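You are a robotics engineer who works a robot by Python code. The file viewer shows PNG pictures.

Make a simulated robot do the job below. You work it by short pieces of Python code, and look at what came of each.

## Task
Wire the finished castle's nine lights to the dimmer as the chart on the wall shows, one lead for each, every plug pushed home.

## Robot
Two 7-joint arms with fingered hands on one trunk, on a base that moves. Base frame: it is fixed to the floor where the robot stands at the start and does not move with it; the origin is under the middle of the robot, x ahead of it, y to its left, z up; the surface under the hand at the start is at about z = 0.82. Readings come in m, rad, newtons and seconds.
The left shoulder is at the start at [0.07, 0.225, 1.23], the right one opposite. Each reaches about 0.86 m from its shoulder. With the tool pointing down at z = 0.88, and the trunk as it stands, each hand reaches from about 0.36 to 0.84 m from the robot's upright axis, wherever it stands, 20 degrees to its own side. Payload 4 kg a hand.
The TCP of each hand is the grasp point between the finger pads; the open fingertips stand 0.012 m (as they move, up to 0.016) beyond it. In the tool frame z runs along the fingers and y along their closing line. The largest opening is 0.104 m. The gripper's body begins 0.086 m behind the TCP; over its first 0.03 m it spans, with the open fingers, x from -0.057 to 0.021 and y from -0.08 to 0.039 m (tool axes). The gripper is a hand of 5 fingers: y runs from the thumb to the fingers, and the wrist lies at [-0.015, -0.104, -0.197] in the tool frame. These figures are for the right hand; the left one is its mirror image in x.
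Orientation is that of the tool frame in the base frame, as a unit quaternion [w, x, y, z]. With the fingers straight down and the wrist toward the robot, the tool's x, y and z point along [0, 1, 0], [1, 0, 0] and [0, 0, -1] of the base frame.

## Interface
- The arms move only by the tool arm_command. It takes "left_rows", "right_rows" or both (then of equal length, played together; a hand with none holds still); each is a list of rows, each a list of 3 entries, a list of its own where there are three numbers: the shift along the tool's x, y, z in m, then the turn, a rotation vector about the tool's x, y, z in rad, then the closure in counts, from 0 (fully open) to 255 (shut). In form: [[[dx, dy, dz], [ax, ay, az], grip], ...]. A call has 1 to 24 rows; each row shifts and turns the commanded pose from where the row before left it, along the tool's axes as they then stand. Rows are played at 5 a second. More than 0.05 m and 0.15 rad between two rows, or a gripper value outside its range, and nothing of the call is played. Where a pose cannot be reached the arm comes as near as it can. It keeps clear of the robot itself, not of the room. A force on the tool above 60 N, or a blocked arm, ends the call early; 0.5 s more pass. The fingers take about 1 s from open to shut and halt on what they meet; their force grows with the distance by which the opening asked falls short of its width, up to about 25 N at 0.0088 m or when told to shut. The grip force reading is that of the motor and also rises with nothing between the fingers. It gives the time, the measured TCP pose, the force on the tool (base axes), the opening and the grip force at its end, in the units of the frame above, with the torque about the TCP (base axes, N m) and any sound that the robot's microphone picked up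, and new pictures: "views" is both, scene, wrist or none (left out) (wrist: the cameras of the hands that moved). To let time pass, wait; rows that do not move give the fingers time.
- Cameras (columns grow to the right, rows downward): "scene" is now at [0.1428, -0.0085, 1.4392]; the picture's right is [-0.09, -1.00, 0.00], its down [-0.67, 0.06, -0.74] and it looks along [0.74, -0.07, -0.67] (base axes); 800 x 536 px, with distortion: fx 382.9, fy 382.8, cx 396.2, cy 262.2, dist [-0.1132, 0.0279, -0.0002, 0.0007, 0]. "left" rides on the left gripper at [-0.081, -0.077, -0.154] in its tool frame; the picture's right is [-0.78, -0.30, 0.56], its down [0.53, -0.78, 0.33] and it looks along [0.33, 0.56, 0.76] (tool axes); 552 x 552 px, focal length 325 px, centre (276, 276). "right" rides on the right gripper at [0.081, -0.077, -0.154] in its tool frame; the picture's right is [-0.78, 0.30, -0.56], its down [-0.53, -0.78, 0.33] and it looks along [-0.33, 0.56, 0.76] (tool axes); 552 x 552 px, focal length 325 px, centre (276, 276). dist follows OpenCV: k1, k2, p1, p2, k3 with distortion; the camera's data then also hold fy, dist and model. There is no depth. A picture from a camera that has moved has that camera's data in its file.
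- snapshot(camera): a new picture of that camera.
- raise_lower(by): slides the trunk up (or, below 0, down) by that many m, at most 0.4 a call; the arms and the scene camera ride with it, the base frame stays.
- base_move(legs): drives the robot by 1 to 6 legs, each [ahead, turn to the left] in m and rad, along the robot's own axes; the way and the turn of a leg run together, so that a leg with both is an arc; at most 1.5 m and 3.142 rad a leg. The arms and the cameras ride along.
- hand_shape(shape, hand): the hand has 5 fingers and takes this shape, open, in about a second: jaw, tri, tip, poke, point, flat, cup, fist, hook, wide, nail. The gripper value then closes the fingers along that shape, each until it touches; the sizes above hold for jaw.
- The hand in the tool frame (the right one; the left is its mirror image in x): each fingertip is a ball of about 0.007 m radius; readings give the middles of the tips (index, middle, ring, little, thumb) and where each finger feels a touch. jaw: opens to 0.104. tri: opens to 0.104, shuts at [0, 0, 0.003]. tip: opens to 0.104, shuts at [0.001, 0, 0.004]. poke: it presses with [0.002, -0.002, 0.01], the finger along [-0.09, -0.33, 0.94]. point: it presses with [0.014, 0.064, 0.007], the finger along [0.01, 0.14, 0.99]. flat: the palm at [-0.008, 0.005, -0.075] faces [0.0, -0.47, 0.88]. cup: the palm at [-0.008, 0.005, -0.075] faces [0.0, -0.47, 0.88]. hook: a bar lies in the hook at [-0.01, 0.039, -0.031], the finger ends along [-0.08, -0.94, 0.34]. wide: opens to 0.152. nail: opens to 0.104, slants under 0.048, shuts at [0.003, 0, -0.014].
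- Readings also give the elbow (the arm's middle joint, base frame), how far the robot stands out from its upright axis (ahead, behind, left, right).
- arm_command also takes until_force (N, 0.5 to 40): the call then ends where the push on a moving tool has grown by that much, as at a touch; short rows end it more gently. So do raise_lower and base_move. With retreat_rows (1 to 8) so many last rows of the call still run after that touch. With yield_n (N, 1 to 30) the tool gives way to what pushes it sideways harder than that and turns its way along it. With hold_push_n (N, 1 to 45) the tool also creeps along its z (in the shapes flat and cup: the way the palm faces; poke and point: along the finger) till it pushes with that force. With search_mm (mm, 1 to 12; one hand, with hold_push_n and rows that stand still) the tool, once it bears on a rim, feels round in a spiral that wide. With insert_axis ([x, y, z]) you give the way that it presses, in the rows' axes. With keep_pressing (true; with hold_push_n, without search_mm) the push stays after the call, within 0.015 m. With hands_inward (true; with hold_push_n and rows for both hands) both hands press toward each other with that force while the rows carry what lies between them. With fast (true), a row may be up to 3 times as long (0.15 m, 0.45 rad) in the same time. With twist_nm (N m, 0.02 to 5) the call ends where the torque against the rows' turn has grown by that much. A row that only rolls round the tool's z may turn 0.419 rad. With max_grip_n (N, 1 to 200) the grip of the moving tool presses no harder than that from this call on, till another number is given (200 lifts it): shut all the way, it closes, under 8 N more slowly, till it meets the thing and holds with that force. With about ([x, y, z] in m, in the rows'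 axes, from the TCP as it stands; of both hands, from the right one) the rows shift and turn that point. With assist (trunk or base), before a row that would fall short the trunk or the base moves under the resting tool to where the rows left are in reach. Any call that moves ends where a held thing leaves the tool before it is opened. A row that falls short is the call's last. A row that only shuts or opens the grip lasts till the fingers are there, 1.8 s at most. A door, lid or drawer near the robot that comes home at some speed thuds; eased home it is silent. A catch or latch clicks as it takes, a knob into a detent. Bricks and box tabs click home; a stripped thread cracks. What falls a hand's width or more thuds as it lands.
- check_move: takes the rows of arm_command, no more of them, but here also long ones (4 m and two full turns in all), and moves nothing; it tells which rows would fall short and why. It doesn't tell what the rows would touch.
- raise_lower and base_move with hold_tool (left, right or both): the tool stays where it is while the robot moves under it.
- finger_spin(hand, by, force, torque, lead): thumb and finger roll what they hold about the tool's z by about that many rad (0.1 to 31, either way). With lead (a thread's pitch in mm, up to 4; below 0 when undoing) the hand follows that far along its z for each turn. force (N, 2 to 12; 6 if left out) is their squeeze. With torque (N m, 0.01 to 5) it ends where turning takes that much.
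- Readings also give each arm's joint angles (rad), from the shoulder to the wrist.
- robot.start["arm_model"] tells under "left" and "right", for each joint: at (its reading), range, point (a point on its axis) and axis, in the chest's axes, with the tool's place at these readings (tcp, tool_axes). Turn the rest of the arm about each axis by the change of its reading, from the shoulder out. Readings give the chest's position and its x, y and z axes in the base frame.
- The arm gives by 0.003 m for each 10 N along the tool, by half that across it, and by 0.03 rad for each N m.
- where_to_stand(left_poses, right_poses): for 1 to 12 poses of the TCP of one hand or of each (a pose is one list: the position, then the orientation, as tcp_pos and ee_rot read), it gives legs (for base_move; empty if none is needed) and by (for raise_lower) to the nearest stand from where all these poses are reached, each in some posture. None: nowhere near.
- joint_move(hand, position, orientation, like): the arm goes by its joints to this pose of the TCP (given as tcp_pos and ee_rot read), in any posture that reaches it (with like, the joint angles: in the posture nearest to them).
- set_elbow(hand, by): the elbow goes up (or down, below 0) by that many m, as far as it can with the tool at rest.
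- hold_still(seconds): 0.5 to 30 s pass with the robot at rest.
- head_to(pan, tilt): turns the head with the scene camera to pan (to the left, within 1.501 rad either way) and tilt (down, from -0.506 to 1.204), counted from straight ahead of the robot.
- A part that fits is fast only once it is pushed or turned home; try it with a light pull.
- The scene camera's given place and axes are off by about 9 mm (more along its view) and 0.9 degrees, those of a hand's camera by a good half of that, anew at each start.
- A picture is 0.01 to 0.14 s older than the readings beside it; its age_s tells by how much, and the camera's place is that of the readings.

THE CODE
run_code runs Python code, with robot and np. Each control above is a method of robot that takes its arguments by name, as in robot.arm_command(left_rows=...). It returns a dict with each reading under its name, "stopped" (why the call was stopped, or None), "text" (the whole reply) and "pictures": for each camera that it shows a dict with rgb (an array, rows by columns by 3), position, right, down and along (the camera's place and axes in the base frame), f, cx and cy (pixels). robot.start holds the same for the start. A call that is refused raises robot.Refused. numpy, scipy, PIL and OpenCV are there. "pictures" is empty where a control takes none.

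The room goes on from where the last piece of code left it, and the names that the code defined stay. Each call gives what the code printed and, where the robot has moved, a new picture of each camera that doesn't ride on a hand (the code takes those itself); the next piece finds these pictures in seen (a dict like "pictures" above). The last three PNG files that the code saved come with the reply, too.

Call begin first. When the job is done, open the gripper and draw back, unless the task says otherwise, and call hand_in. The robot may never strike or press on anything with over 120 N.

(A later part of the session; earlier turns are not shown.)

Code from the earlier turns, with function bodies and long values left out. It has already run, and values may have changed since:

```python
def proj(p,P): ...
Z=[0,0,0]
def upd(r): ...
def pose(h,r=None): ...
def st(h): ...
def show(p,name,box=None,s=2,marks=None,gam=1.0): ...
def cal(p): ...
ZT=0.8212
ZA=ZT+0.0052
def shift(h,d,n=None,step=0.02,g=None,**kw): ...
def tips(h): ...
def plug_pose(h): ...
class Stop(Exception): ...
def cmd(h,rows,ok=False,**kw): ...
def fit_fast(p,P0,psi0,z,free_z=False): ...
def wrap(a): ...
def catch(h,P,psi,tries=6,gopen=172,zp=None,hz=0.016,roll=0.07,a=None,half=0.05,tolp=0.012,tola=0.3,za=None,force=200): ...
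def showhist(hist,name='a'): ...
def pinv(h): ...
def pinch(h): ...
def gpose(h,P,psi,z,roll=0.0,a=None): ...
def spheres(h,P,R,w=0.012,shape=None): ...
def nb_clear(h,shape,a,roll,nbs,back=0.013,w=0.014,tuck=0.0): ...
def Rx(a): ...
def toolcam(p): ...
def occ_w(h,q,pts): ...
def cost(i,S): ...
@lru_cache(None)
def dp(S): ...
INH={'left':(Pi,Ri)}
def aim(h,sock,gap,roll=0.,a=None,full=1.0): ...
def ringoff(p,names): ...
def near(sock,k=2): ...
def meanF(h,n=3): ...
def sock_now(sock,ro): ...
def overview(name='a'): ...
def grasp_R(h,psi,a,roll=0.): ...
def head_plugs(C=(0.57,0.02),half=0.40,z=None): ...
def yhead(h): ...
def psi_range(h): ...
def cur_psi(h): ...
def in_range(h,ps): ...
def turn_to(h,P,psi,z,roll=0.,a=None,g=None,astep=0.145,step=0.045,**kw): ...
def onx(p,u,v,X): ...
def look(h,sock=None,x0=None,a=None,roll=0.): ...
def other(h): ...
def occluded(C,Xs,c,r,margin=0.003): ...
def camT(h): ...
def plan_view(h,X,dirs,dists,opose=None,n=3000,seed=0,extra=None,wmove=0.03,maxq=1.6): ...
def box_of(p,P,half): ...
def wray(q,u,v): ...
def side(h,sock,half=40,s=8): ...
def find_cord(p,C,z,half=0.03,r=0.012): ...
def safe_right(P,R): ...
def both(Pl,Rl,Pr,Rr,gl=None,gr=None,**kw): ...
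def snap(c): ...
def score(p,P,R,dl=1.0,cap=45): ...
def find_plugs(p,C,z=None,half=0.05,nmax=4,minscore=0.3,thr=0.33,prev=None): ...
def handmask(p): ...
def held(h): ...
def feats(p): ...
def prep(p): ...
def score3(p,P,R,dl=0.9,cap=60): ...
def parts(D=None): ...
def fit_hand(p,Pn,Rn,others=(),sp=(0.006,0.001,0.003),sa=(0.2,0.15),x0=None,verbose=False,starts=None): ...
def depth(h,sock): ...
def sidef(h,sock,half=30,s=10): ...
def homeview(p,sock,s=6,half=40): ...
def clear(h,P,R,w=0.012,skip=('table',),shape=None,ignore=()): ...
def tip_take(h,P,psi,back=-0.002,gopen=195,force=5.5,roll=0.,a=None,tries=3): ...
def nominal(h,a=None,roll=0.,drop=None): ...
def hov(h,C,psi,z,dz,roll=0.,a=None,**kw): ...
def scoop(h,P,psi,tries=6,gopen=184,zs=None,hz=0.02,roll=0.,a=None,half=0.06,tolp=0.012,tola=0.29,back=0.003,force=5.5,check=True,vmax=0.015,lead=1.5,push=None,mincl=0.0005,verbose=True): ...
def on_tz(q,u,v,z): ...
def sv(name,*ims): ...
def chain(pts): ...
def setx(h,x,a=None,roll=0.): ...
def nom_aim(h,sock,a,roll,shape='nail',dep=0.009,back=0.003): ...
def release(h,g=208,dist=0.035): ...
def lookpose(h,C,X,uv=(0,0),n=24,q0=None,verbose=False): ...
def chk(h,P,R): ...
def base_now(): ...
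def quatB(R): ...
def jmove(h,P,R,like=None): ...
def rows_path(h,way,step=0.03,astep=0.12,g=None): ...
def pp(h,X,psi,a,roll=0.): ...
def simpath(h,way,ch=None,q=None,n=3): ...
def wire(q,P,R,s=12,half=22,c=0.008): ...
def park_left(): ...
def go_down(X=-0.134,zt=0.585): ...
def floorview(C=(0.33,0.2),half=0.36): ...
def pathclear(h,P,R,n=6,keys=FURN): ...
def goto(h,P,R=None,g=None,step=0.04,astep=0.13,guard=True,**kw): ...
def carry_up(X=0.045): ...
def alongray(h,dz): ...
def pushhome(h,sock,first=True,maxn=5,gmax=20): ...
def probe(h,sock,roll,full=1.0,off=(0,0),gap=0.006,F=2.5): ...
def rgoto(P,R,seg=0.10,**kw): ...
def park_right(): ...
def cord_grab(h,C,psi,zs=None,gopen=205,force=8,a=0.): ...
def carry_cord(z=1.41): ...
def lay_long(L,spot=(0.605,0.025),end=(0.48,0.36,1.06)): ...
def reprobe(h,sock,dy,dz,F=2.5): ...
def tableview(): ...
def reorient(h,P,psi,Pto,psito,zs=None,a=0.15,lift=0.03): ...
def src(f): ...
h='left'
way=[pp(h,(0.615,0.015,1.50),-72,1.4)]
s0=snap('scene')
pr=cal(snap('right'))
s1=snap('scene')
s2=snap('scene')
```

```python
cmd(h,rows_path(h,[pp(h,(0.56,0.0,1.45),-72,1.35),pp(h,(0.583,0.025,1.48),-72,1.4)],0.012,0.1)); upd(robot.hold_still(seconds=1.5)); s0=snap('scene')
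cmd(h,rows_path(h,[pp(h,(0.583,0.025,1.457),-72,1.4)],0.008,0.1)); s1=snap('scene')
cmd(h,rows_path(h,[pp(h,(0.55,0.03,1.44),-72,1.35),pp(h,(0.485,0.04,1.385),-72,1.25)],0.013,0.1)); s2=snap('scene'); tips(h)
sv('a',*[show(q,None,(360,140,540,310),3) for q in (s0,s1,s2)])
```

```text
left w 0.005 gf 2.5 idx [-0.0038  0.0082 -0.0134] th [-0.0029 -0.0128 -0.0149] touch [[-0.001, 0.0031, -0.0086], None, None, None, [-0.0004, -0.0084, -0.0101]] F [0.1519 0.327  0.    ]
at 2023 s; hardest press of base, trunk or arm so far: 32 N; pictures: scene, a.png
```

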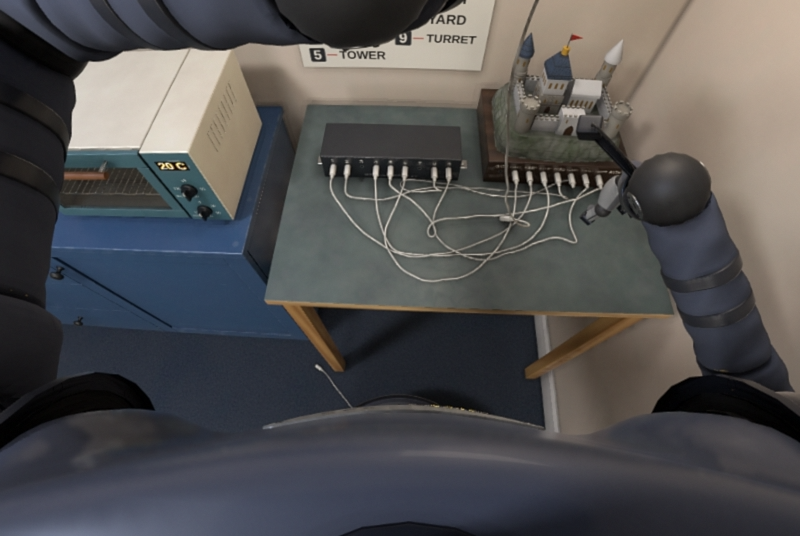

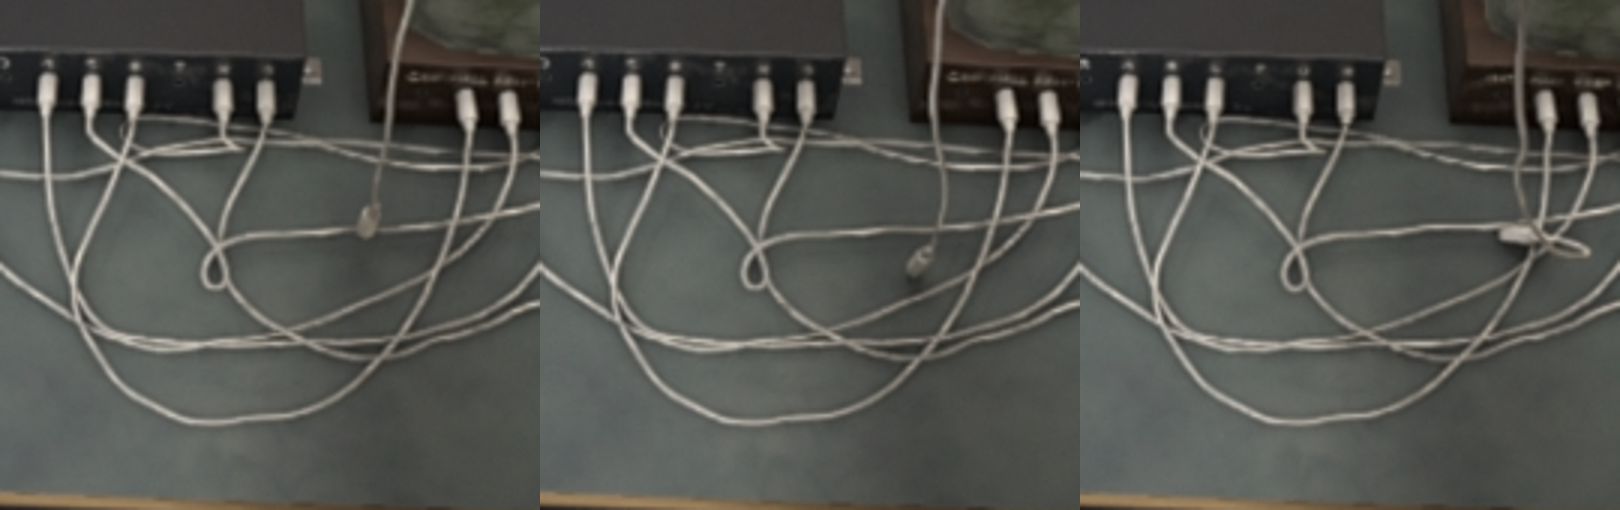

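```python
way=[pp(h,(0.57,0.0,1.45),-72,1.35),pp(h,(0.58,-0.01,1.495),-72,1.4),pp(h,(0.485,-0.035,1.49),-72,1.4)]
t=robot.check_move(left_rows=rows_path(h,way,0.3,0.6))['text']; print(t[:200])
c,r_=spheres('right',*pose('right'),0.03); print('right hand max Y',(c[:,1]+r_).max(), c[(c[:,1]+r_).argmax()])
if t.startswith('every'):
    cmd(h,rows_path(h,way,0.012,0.1)); upd(robot.hold_still(seconds=2.0)); s0=snap('scene'); tips(h)
    sv('a',show(s0,None,(400,170,620,340),4,marks=proj(s0,np.array([[0.485,-0.035,z] for z in (0.822,0.85,0.88,0.95,1.05)]))))
```

```text
every row is in reach
left fingertips at the last pose, as now bent (base frame): [[0.484, -0.108, 1.491], [0.465, -0.07, 1.486], [0.461, -0.059, 1.472], [0.459, -0.053, 1.462], [0.462, -0.11, 1.49]]
right hand max Y -0.015345210674265551 [ 0.4779 -0.0403  1.2032]
left w 0.0046 gf 2.6 idx [-0.0046  0.008  -0.013 ] th [-0.002  -0.0131 -0.0147] touch [[-0.001, 0.0025, -0.0091], None, None, None, [-0.0025, -0.0084, -0.0098]] F [0.6918 0.1067 0.5   ]
at 2034 s; hardest press of base, trunk or arm so far: 32 N; pictures: scene, a.png
```

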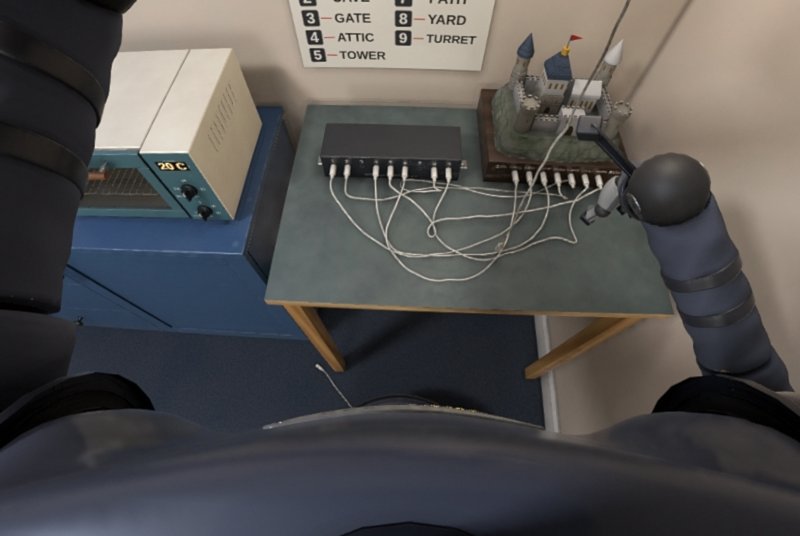

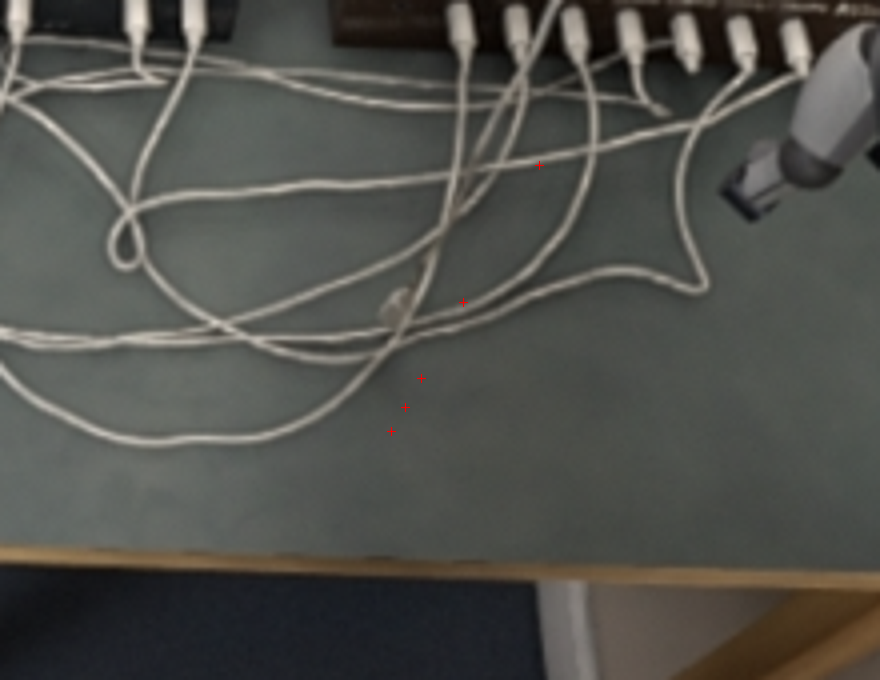

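```python
P0,R0=pose('right'); rgoto(P0+[-0.01,-0.075,-0.04],R0,step=0.015); st('right')
upd(robot.hold_still(seconds=2.0)); s0=snap('scene'); tips('left')
c,r_=spheres('right',*pose('right'),0.03); print('right hand max Y',(c[:,1]+r_).max(),'min',(c[:,1]-r_).min())
sv('a',show(s0,None,(400,170,620,340),4))
```

```text
elbow [ 0.1788 -0.2741  1.0566] -> [ 0.1706 -0.1043  0.9911]
right P [ 0.497  -0.2156  0.9781] F [0.5089 1.2927 0.3   ] w 0.0278 gf 0.0 elb [ 0.1237 -0.1666  0.9996] q [-0.087, 0.25, 0.297, 2.251, 0.044, -1.592, 0.698] t 2040.7
left w 0.0039 gf 2.1 idx [-0.0046  0.008  -0.013 ] th [-0.0032 -0.0133 -0.0148] touch [[-0.0024, 0.0031, -0.0089], None, None, None, [-0.0005, -0.0088, -0.0103]] F [-0.3801 -0.1598 -0.2   ]
right hand max Y -0.0894307429330567 min -0.2876240388709004
at 2043 s; hardest press of base, trunk or arm so far: 32 N; pictures: scene, a.png
```

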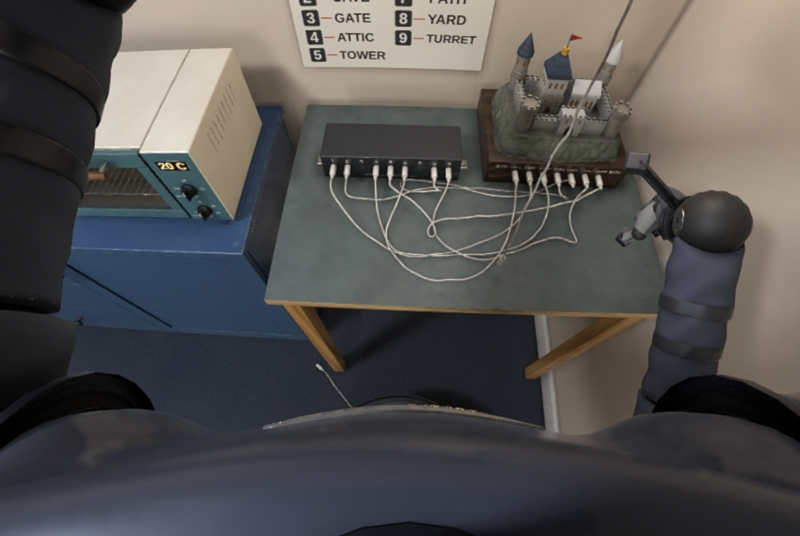

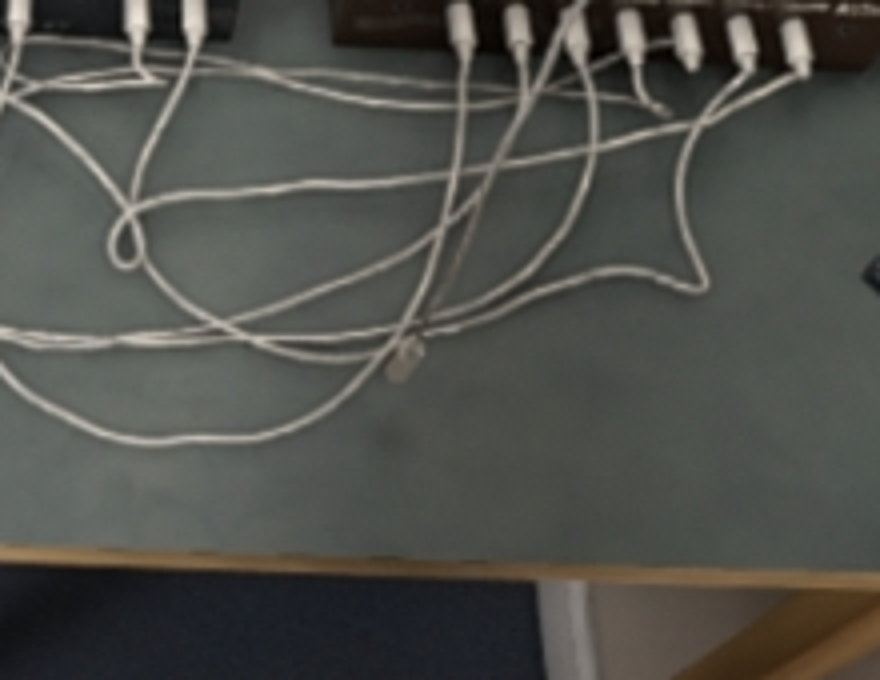

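```python
cmd(h,[[Z,Z,255]],max_grip_n=6.5); tips(h)
cmd(h,rows_path(h,[pp(h,(0.49,-0.045,1.455),-72,1.4)],0.008,0.1)); s1=snap('scene')
cmd(h,rows_path(h,[pp(h,(0.475,-0.055,1.425),-72,1.35)],0.008,0.1)); s2=snap('scene'); tips(h)
sv('a',*[show(q,None,(420,190,620,340),3) for q in (s1,s2)])
```

```text
left w 0.0035 gf 3.3 idx [-0.0045  0.0068 -0.0135] th [-0.0032 -0.0133 -0.0148] touch [[-0.001, 0.0033, -0.0093], None, None, None, [-0.0004, -0.0082, -0.0089]] F [-0.0457  0.2965 -0.4   ]
left w 0.0034 gf 3.2 idx [-0.0045  0.0068 -0.0135] th [-0.0032 -0.0133 -0.0148] touch [[-0.0022, 0.0039, -0.0093], None, None, None, [-0.001, -0.0081, -0.0093]] F [-0.2582 -0.9504 -0.2   ]
at 2050 s; hardest press of base, trunk or arm so far: 32 N; pictures: scene, a.png
```

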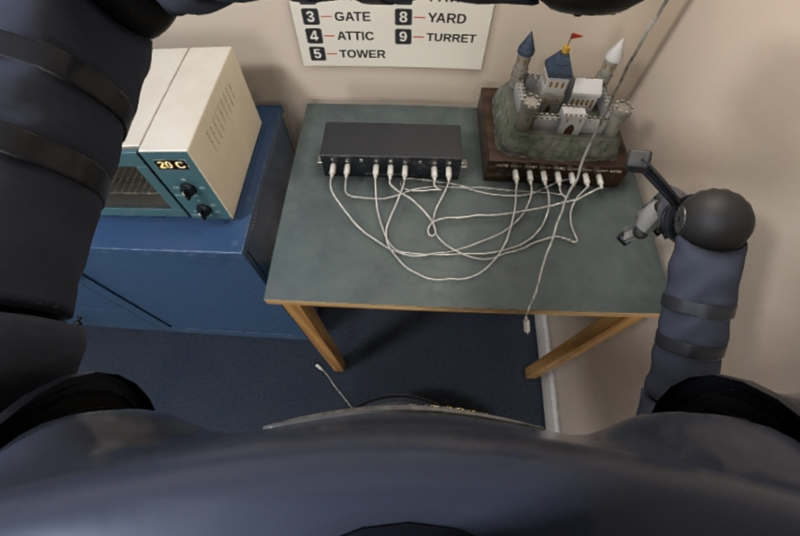

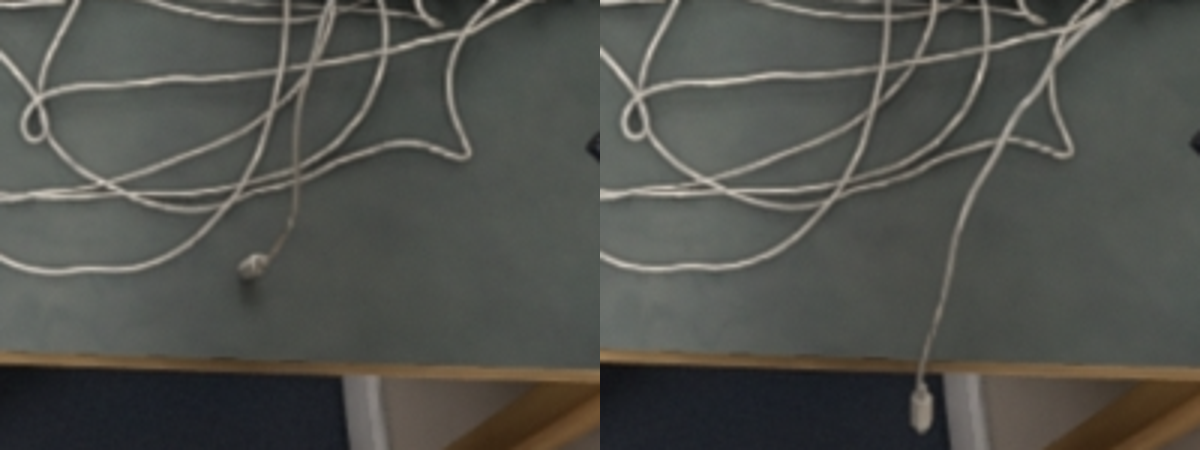

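```python
cmd(h,rows_path(h,[pp(h,(0.46,-0.05,1.50),-72,1.4),pp(h,(0.52,0.0,1.51),-72,1.4),pp(h,(0.595,0.06,1.48),-72,1.4)],0.012,0.1)); upd(robot.hold_still(seconds=2.5)); s0=snap('scene'); tips(h)
g=np.array([[x,y,ZT] for x in (0.56,0.60) for y in (0,0.04,0.08)])
sv('a',show(s0,None,(380,160,540,290),6,marks=proj(s0,g)))
```

```text
left w 0.0032 gf 4.0 idx [-0.0042  0.0063 -0.0126] th [-0.0029 -0.0127 -0.0151] touch [[-0.0002, 0.0035, -0.0079], None, None, None, [-0.0005, -0.0081, -0.0076]] F [ 0.829  -0.7828 -0.1   ]
at 2061 s; hardest press of base, trunk or arm so far: 32 N; pictures: scene, a.png
```

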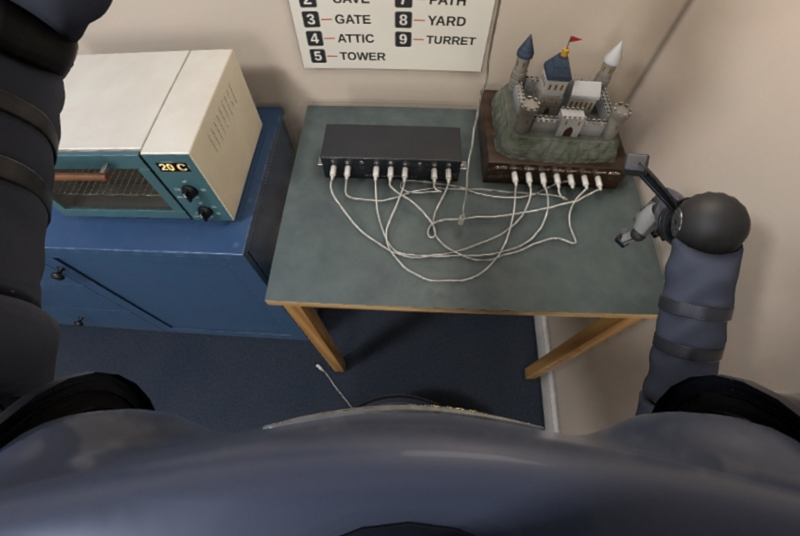

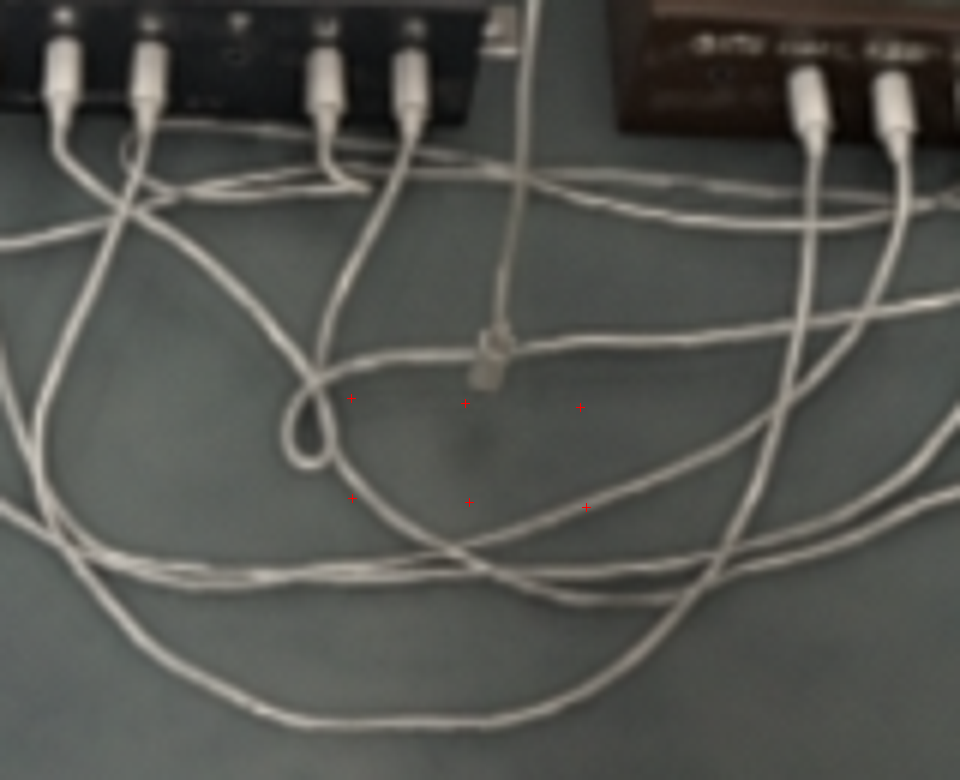

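```python
cmd(h,rows_path(h,[pp(h,(0.597,0.078,1.475),-72,1.4)],0.006,0.1)); upd(robot.hold_still(seconds=1.0))
cmd(h,rows_path(h,[pp(h,(0.59,0.078,1.445),-72,1.4),pp(h,(0.52,0.085,1.39),-72,1.25),pp(h,(0.48,0.10,1.30),-75,1.0)],0.02,0.1)); s2=snap('scene'); tips(h)
p,im,ro=look(h,None,x0=INH['leftx'])
sv('a',show(s2,None,(380,160,540,290),5,marks=proj(s2,g)),im)
```

```text
left w 0.0037 gf 4.4 idx [-0.0042  0.0063 -0.0126] th [-0.0029 -0.0127 -0.0151] touch [[-0.0007, 0.0024, -0.0076], None, None, None, [-0.0005, -0.0077, -0.0081]] F [ 0.0152 -0.0988  0.    ]
in hand [ 6.9  0.2  0.2 -1.8 -0.5  1.4] score 0.34 Pi [-0.0075 -0.0027 -0.0081]
at 2070 s; hardest press of base, trunk or arm so far: 32 N; pictures: scene, a.png
```

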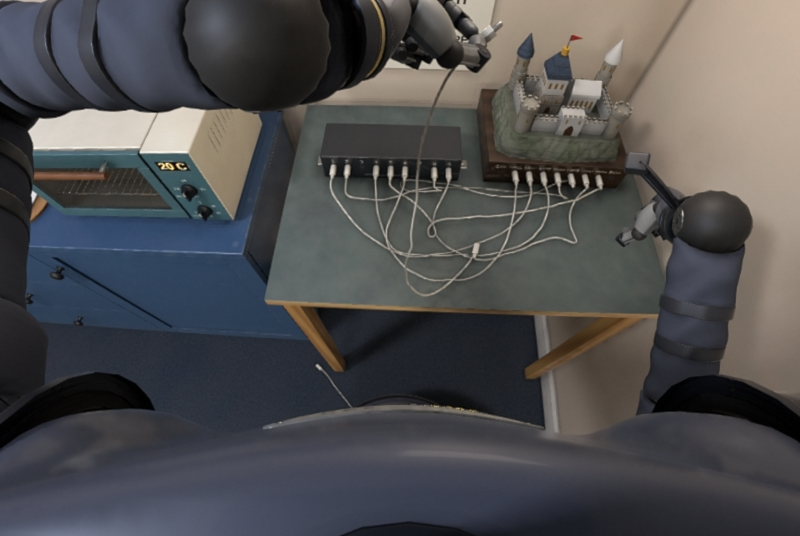

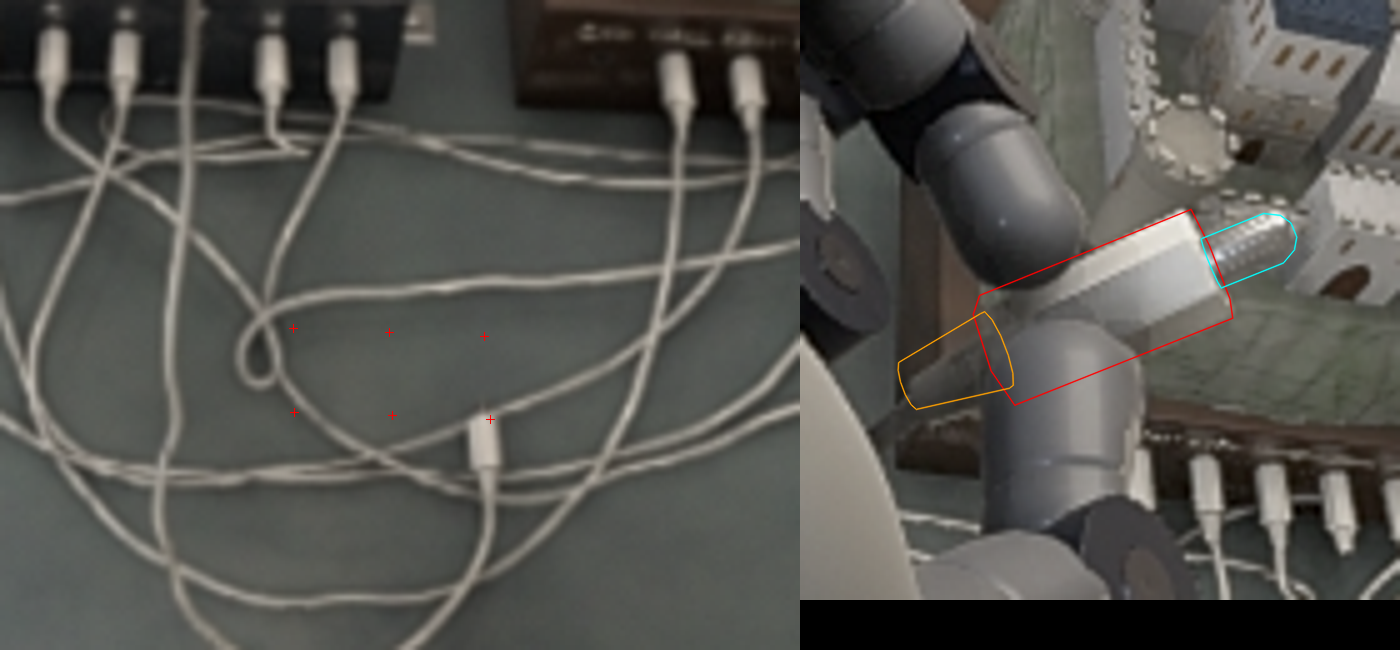

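```python
cmd(h,rows_path(h,[pp(h,(0.49,0.22,1.22),-80,0.8),pp(h,(0.48,0.34,1.10),-88,0.55)],0.025,0.1)); tips(h)
f,ps=head_plugs(); print([(x[0].round(3),np.degrees(x[1]).round(),x[2]) for x in f])
sv('a',show(ps,None,(300,160,560,320),4,marks=proj(ps,g)))
```

```text
left w 0.0032 gf 3.0 idx [-0.0047  0.0079 -0.0134] th [-0.0029 -0.0127 -0.0151] touch [[-0.0015, 0.0034, -0.0081], None, None, None, [0.0015, -0.0093, -0.0075]] F [ 0.8669 -0.3722  0.1   ]
[(array([ 0.598, -0.359,  0.826]), np.float64(-82.0), np.float64(164.25)), (array([ 0.581, -0.322,  0.826]), np.float64(123.0), np.float64(180.0)), (array([0.532, 0.002, 0.826]), np.float64(-50.0), np.float64(382.5))]
at 2076 s; hardest press of base, trunk or arm so far: 32 N; pictures: scene, a.png
```

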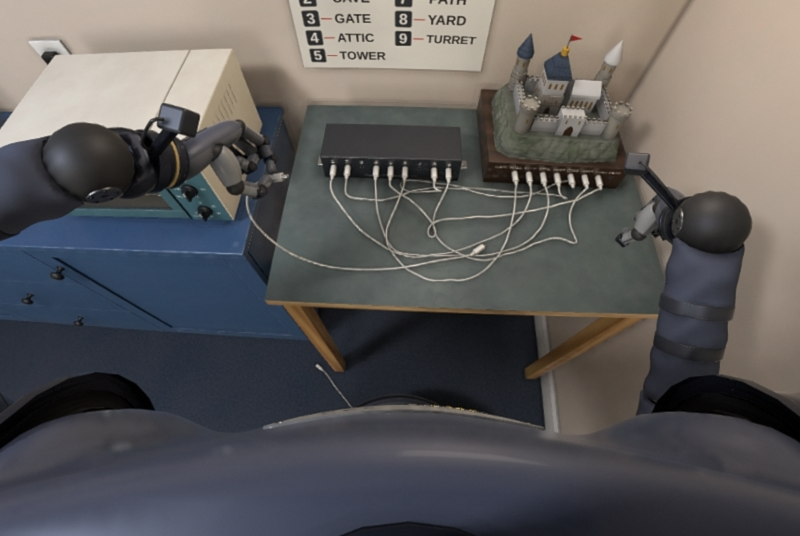

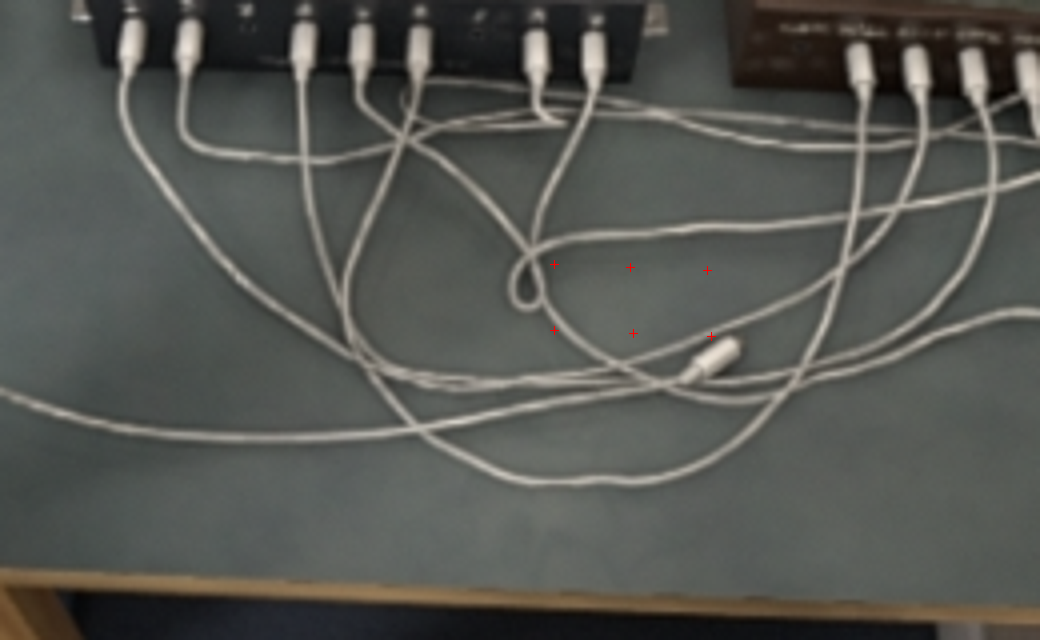

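```python
way=[pp(h,(0.55,0.36,0.99),-70,0.45),pp(h,(0.595,0.29,0.92),-35,0.4),pp(h,(0.585,0.19,0.875),0,0.4),pp(h,(0.585,0.155,0.853),12,0.4),pp(h,(0.585,0.155,0.833),12,0.4)]
t=robot.check_move(left_rows=rows_path(h,way,0.3,0.6))['text']; print(t[:150]); print([clear(h,*w,0.01) for w in way])
assert t.startswith('every')
cmd(h,rows_path(h,way[:4],0.022,0.11)); tips(h); print(pinch(h))
p,im,ro=look(h,None,x0=INH['leftx']); print(plug_pose(h)[0],plug_pose(h)[1][:,0]); sv('a',im,show(p,None,None,1))
```

```text
left hand would fall short: row 7 (row 7: the arm would meet the robot's body; short by 0.018 m and 0.0 rad; the last pose is in reach with the trunk 
[(0.1555, 'dimmer', 15), (0.0714, 'd1', 15), (0.0675, 'apron', 0), (0.0455, 'apron', 0), (0.0255, 'apron', 0)]
Traceback (most recent call last):
  File "code255", line 3, in <module>
    assert t.startswith('every')
           ~~~~~~~~~~~~^^^^^^^^^
AssertionError
at 2080 s; hardest press of base, trunk or arm so far: 32 N; pictures: scene
```

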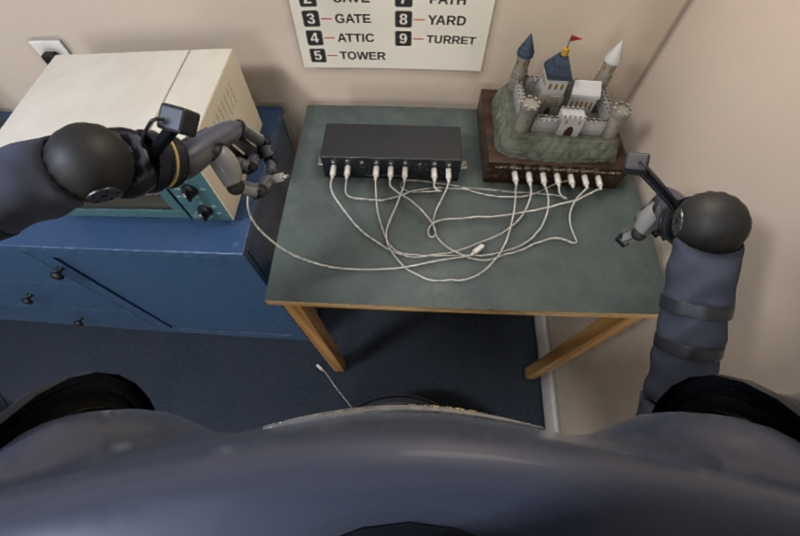

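```python
for X,psi,ro_ in [((0.58,0.16),12,0.),((0.58,0.16),12,0.12),((0.58,0.163),8,0.12),((0.58,0.163),8,0.25)]:
    way=[pp(h,(0.55,0.36,0.99),-70,0.45),pp(h,(0.595,0.29,0.92),-35,0.4),pp(h,(0.585,0.19,0.875),0,0.4,ro_),pp(h,(*X,0.853),psi,0.4,ro_),pp(h,(*X,0.829),psi,0.4,ro_)]
    t=robot.check_move(left_rows=rows_path(h,way,0.3,0.6))['text']; print(X,psi,ro_,t[:110])
    if t.startswith('every'): break
assert t.startswith('every')
cmd(h,rows_path(h,way[:4],0.022,0.11)); tips(h); print(pinch(h))
p,im,ro=look(h,None,x0=INH['leftx']); print(plug_pose(h)[0],plug_pose(h)[1][:,0]); sv('a',im,show(p,None,None,1))
```

```text
(0.58, 0.16) 12 0.0 every row is in reach
left fingertips at the last pose, as now bent (base frame): [[0.6, 0.076, 0.829], [0.574
left w 0.0031 gf 3.0 idx [-0.004   0.0066 -0.0123] th [-0.0029 -0.0127 -0.0151] touch [[0.0005, 0.0035, -0.0064], None, None, None, [0.0002, -0.0076, -0.0067]] F [0.6461 0.4032 0.    ]
[0.58   0.159  0.8531]
in hand [ 7.4 -0.3 -2.1 -1.6  0.2  1.7] score 0.74 Pi [-0.0072 -0.003  -0.0058]
[0.5878 0.1582 0.8471] [0.9722 0.2192 0.0817]
at 2088 s; hardest press of base, trunk or arm so far: 32 N; pictures: scene, a.png
```

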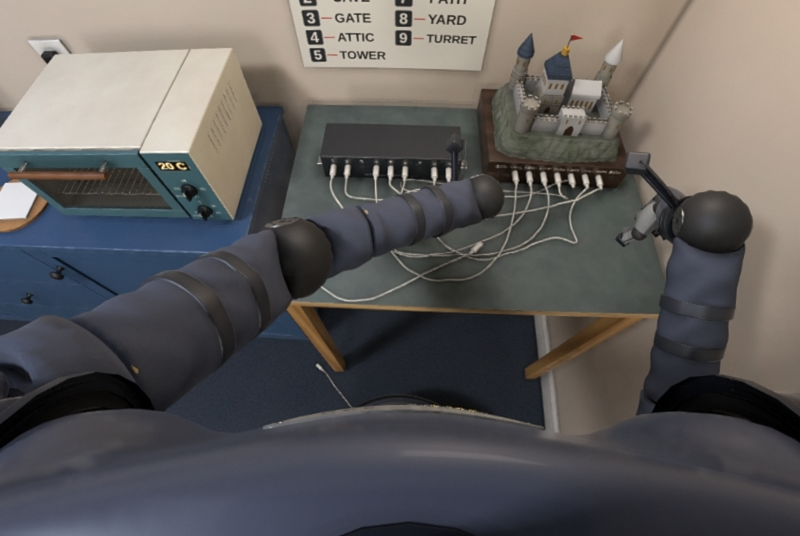

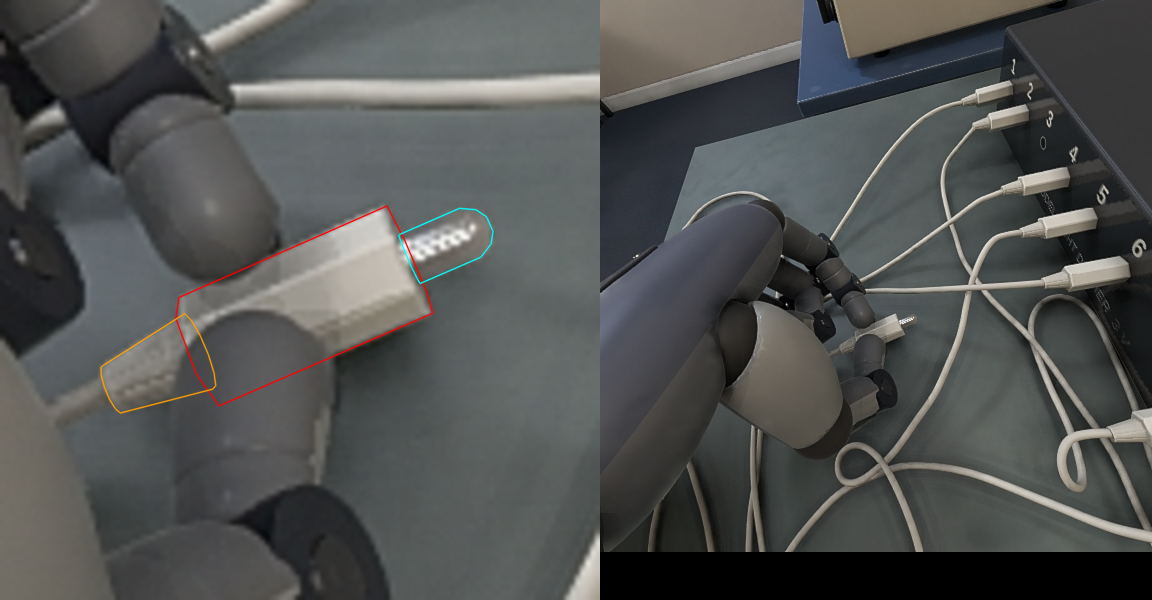

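```python
r=shift(h,[0.005,0,ZA+0.0005-plug_pose(h)[0][2]],n=5,until_force=2.5,ok=True); print(r['stopped'],pinch(h))
cmd(h,[[Z,Z,190]]); shift(h,[0,0,0.04],n=2)
park_left()
h='right'
f,ps=head_plugs(); print([(x[0].round(3),np.degrees(x[1]).round(),x[2]) for x in f])
sv('a',show(ps,None,(280,160,560,320),4))
```

```text
None [0.5853 0.1584 0.836 ]
[(array([0.674, 0.118, 0.826]), np.float64(96.0), np.float64(265.5)), (array([0.603, 0.138, 0.826]), np.float64(-37.0), np.float64(398.25)), (array([ 0.598, -0.359,  0.826]), np.float64(-82.0), np.float64(164.25)), (array([ 0.58 , -0.321,  0.826]), np.float64(121.0), np.float64(173.25)), (array([0.538, 0.004, 0.826]), np.float64(-39.0), np.float64(333.0))]
at 2099 s; hardest press of base, trunk or arm so far: 32 N; pictures: scene, a.png
```

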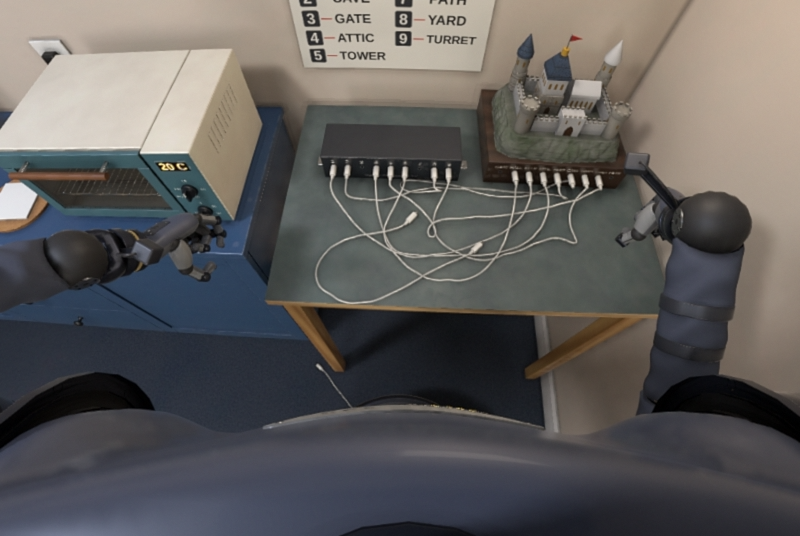

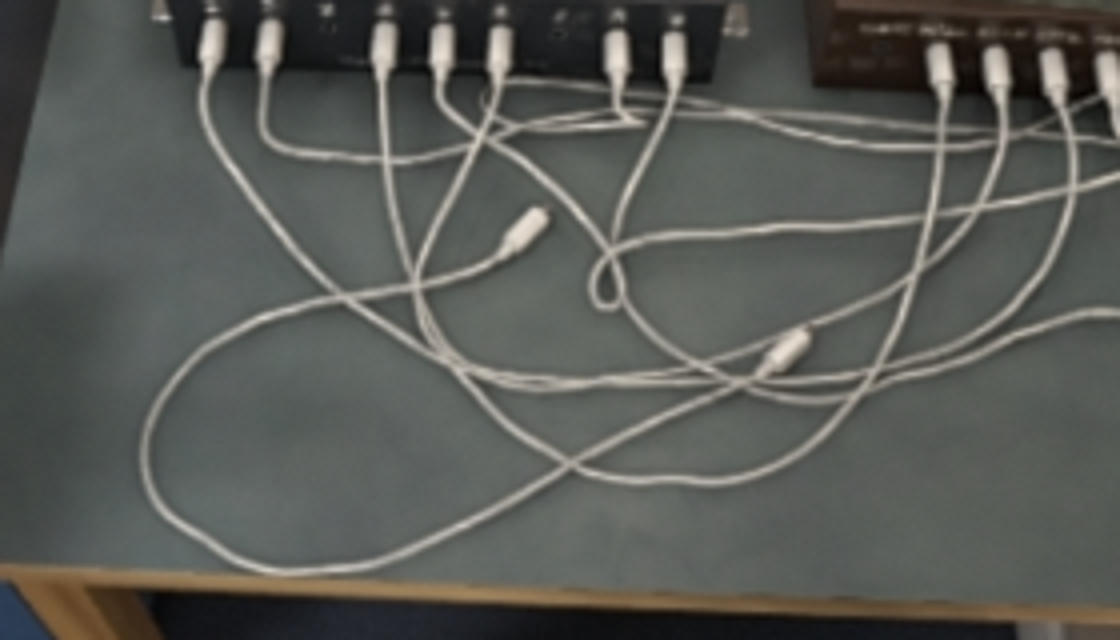

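```python
C=np.array([0.603,0.140,ZA])
for psi,ro_ in [(-37,0),(-25,0),(-15,0),(-10,0),(-5,0),(-20,0.15),(-25,0.25)]:
    way=[gpose(h,(0.55,0.02),np.radians(20),0.93,0,0.4),gpose(h,C,np.radians(psi),ZT+0.05,ro_),gpose(h,C,np.radians(psi),ZT+0.006,ro_)]
    t=robot.check_move(right_rows=rows_path(h,way,0.3,0.6))['text']; print(psi,ro_,t[:250].split('\n')[0])
```

```text
-37 0 right hand would fall short: row 3, 4 (row 3: the arm would meet the robot's body; short by 0.057 m and 0.401 rad; the last pose is in reach with the trunk moved by -0.1 m; with assist the robot looks for a place from which the rows are in reach)
-25 0 right hand would fall short: row 3, 4 (row 3: the arm would meet the robot's body; short by 0.004 m and 0.017 rad; the last pose is in reach with the trunk moved by -0.15 m; with assist the robot looks for a place from which the rows are in reach)
-15 0 right hand would fall short: row 4 (row 4: the arm would meet the robot's body; short by 0.008 m and 0.0 rad; the last pose is in reach with the trunk moved by -0.15 m; with assist the robot looks for a place from which the rows are in reach)
-10 0 every row is in reach
-5 0 every row is in reach
-20 0.15 every row is in reach
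-25 0.25 every row is in reach
at 2102 s; hardest press of base, trunk or arm so far: 32 N; pictures: scene
```

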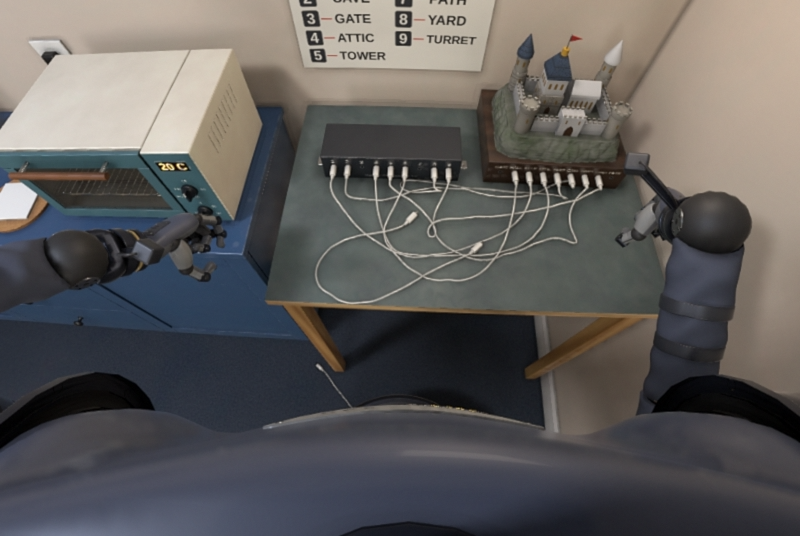

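```python
rgoto(*gpose(h,(0.55,0.02),np.radians(20),0.93,0,0.4),seg=0.15,g=184,step=0.045,astep=0.145)
hov(h,C,np.radians(-8),ZT+0.008,0.04,g=184)
p=cal(snap(h)); f=find_plugs(p,C,prev=np.radians(-37)); print([(x[0].round(4),np.degrees(x[1]).round(),round(x[2],2)) for x in f])
sv('a',show(p,None,(120,150,420,450),2))
```

```text
[(array([0.5983, 0.1444, 0.8264]), np.float64(-38.0), np.float64(0.55))]
at 2112 s; hardest press of base, trunk or arm so far: 32 N; pictures: scene, a.png
```

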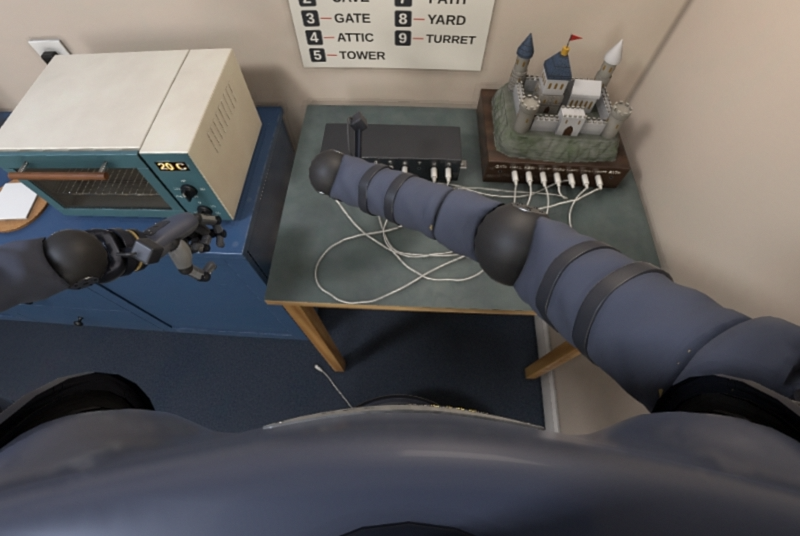

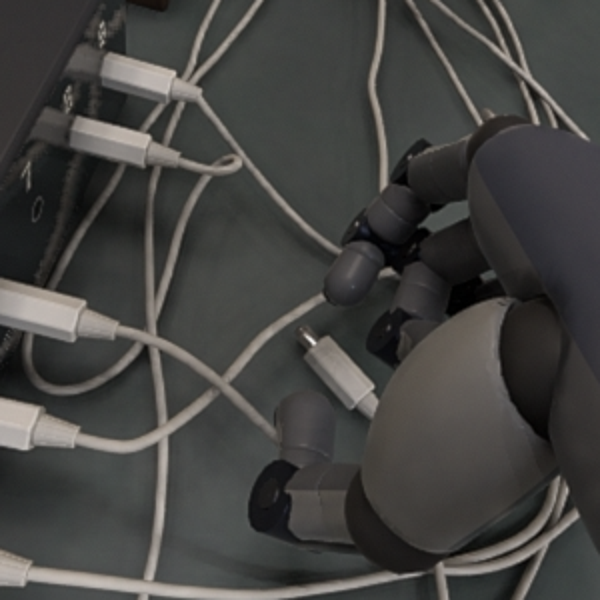

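```python
ok,hist=scoop(h,f[0][0],f[0][1],back=0.003,doff=0.44,roll=0.06); print(ok); tips(h)
if ok:
    shift(h,[0,0,0.035],n=4); tips(h); p,im,ro=look(h,None); sv('a',im,show(p,None,None,1))
else: sv('a',show(cal(snap(h)),None,None,1))
```

```text
0 2111.6 [0.5979 0.1434 0.8264] -38.0 0.55 d 0.0116 ang 0.11 speed 0.0 (0.0206, 'apron', 15)
1 2116.0 [0.5978 0.1429 0.8264] -38.0 0.62 d 0.0015 ang 0.01 speed 0.0001 (0.0206, 'apron', 15)
right w 0.005 gf 5.7 idx [ 0.0045  0.0084 -0.0138] th [ 0.003  -0.0139 -0.0156] touch [[0.0018, 0.0034, -0.008], None, None, None, [-0.0002, -0.0087, -0.0095]] F [0.  0.  2.2]
pinch [0.5964 0.1463 0.8312] 2117.1 2119.2
True
right w 0.005 gf 5.7 idx [ 0.0045  0.0084 -0.0138] th [ 0.003  -0.0139 -0.0156] touch [[0.0018, 0.0034, -0.008], None, None, None, [-0.0002, -0.0087, -0.0095]] F [0.  0.  2.2]
right w 0.0043 gf 5.7 idx [ 0.0045  0.0084 -0.0138] th [ 0.003  -0.0139 -0.0156] touch [[0.0022, 0.0025, -0.0077], None, None, None, [0.0002, -0.0079, -0.0084]] F [ 0.3879 -0.5473  0.7   ]
in hand [ 5.6 -0.1 -0.8  0.6 -1.5  1. ] score 0.69 Pi [ 0.006  -0.0023 -0.0077]
at 2121 s; hardest press of base, trunk or arm so far: 32 N; pictures: scene, a.png
```

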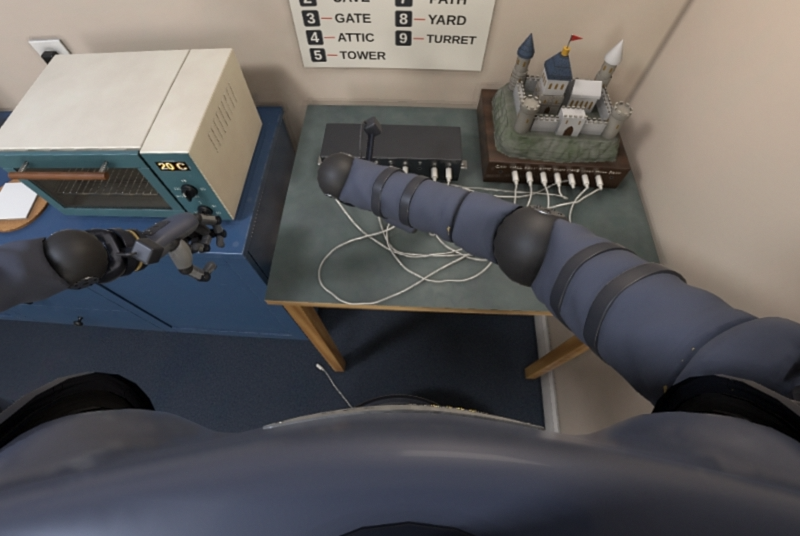

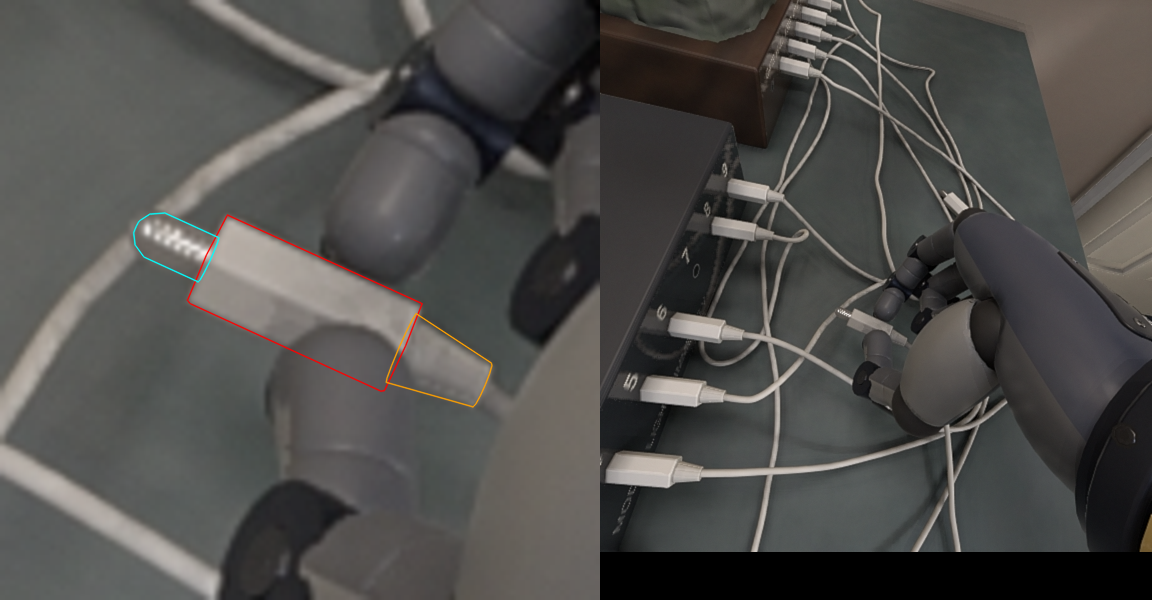

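```python
roll=-0.55
print(clear(h,*aim(h,'c1',-0.007,roll),0.006,skip=()))
P,R=aim(h,'c1',0.05,roll); print(chk(h,P,R)[:100])
shift(h,[-0.01,0,0.015],n=2)
rgoto(P+[-0.03,0.02,0.025],R,seg=0.15,step=0.025,astep=0.11); tips(h)
goto(h,*aim(h,'c1',0.04,roll),step=0.015); tips(h)
p,im,ro=look(h,'c1',x0=INH['rightx']); sv('a',im,show(p,None,(120,150,420,450),2))
```

```text
(0.008, 'c2', 14)
every row is in reach
right fingertips at the last pose, as now bent (base frame): [[0.616, -0.145, 
right w 0.0043 gf 5.6 idx [ 0.0045  0.0084 -0.0138] th [ 0.003  -0.0139 -0.0156] touch [[0.0016, 0.0034, -0.0079], None, None, None, [0.0005, -0.0079, -0.0097]] F [-1.2243  0.7218  0.3   ]
right w 0.0043 gf 5.3 idx [ 0.0045  0.0084 -0.0138] th [ 0.003  -0.0139 -0.0156] touch [[0.0027, 0.0026, -0.0082], None, None, None, [-0.0001, -0.0086, -0.0091]] F [0.418  0.5704 0.1   ]
in hand [ 6.   0.2 -0.2  0.4 -1.3  1. ] score 0.59 Pi [ 0.0066 -0.0027 -0.0081]
at 2129 s; hardest press of base, trunk or arm so far: 32 N; pictures: scene, a.png
```

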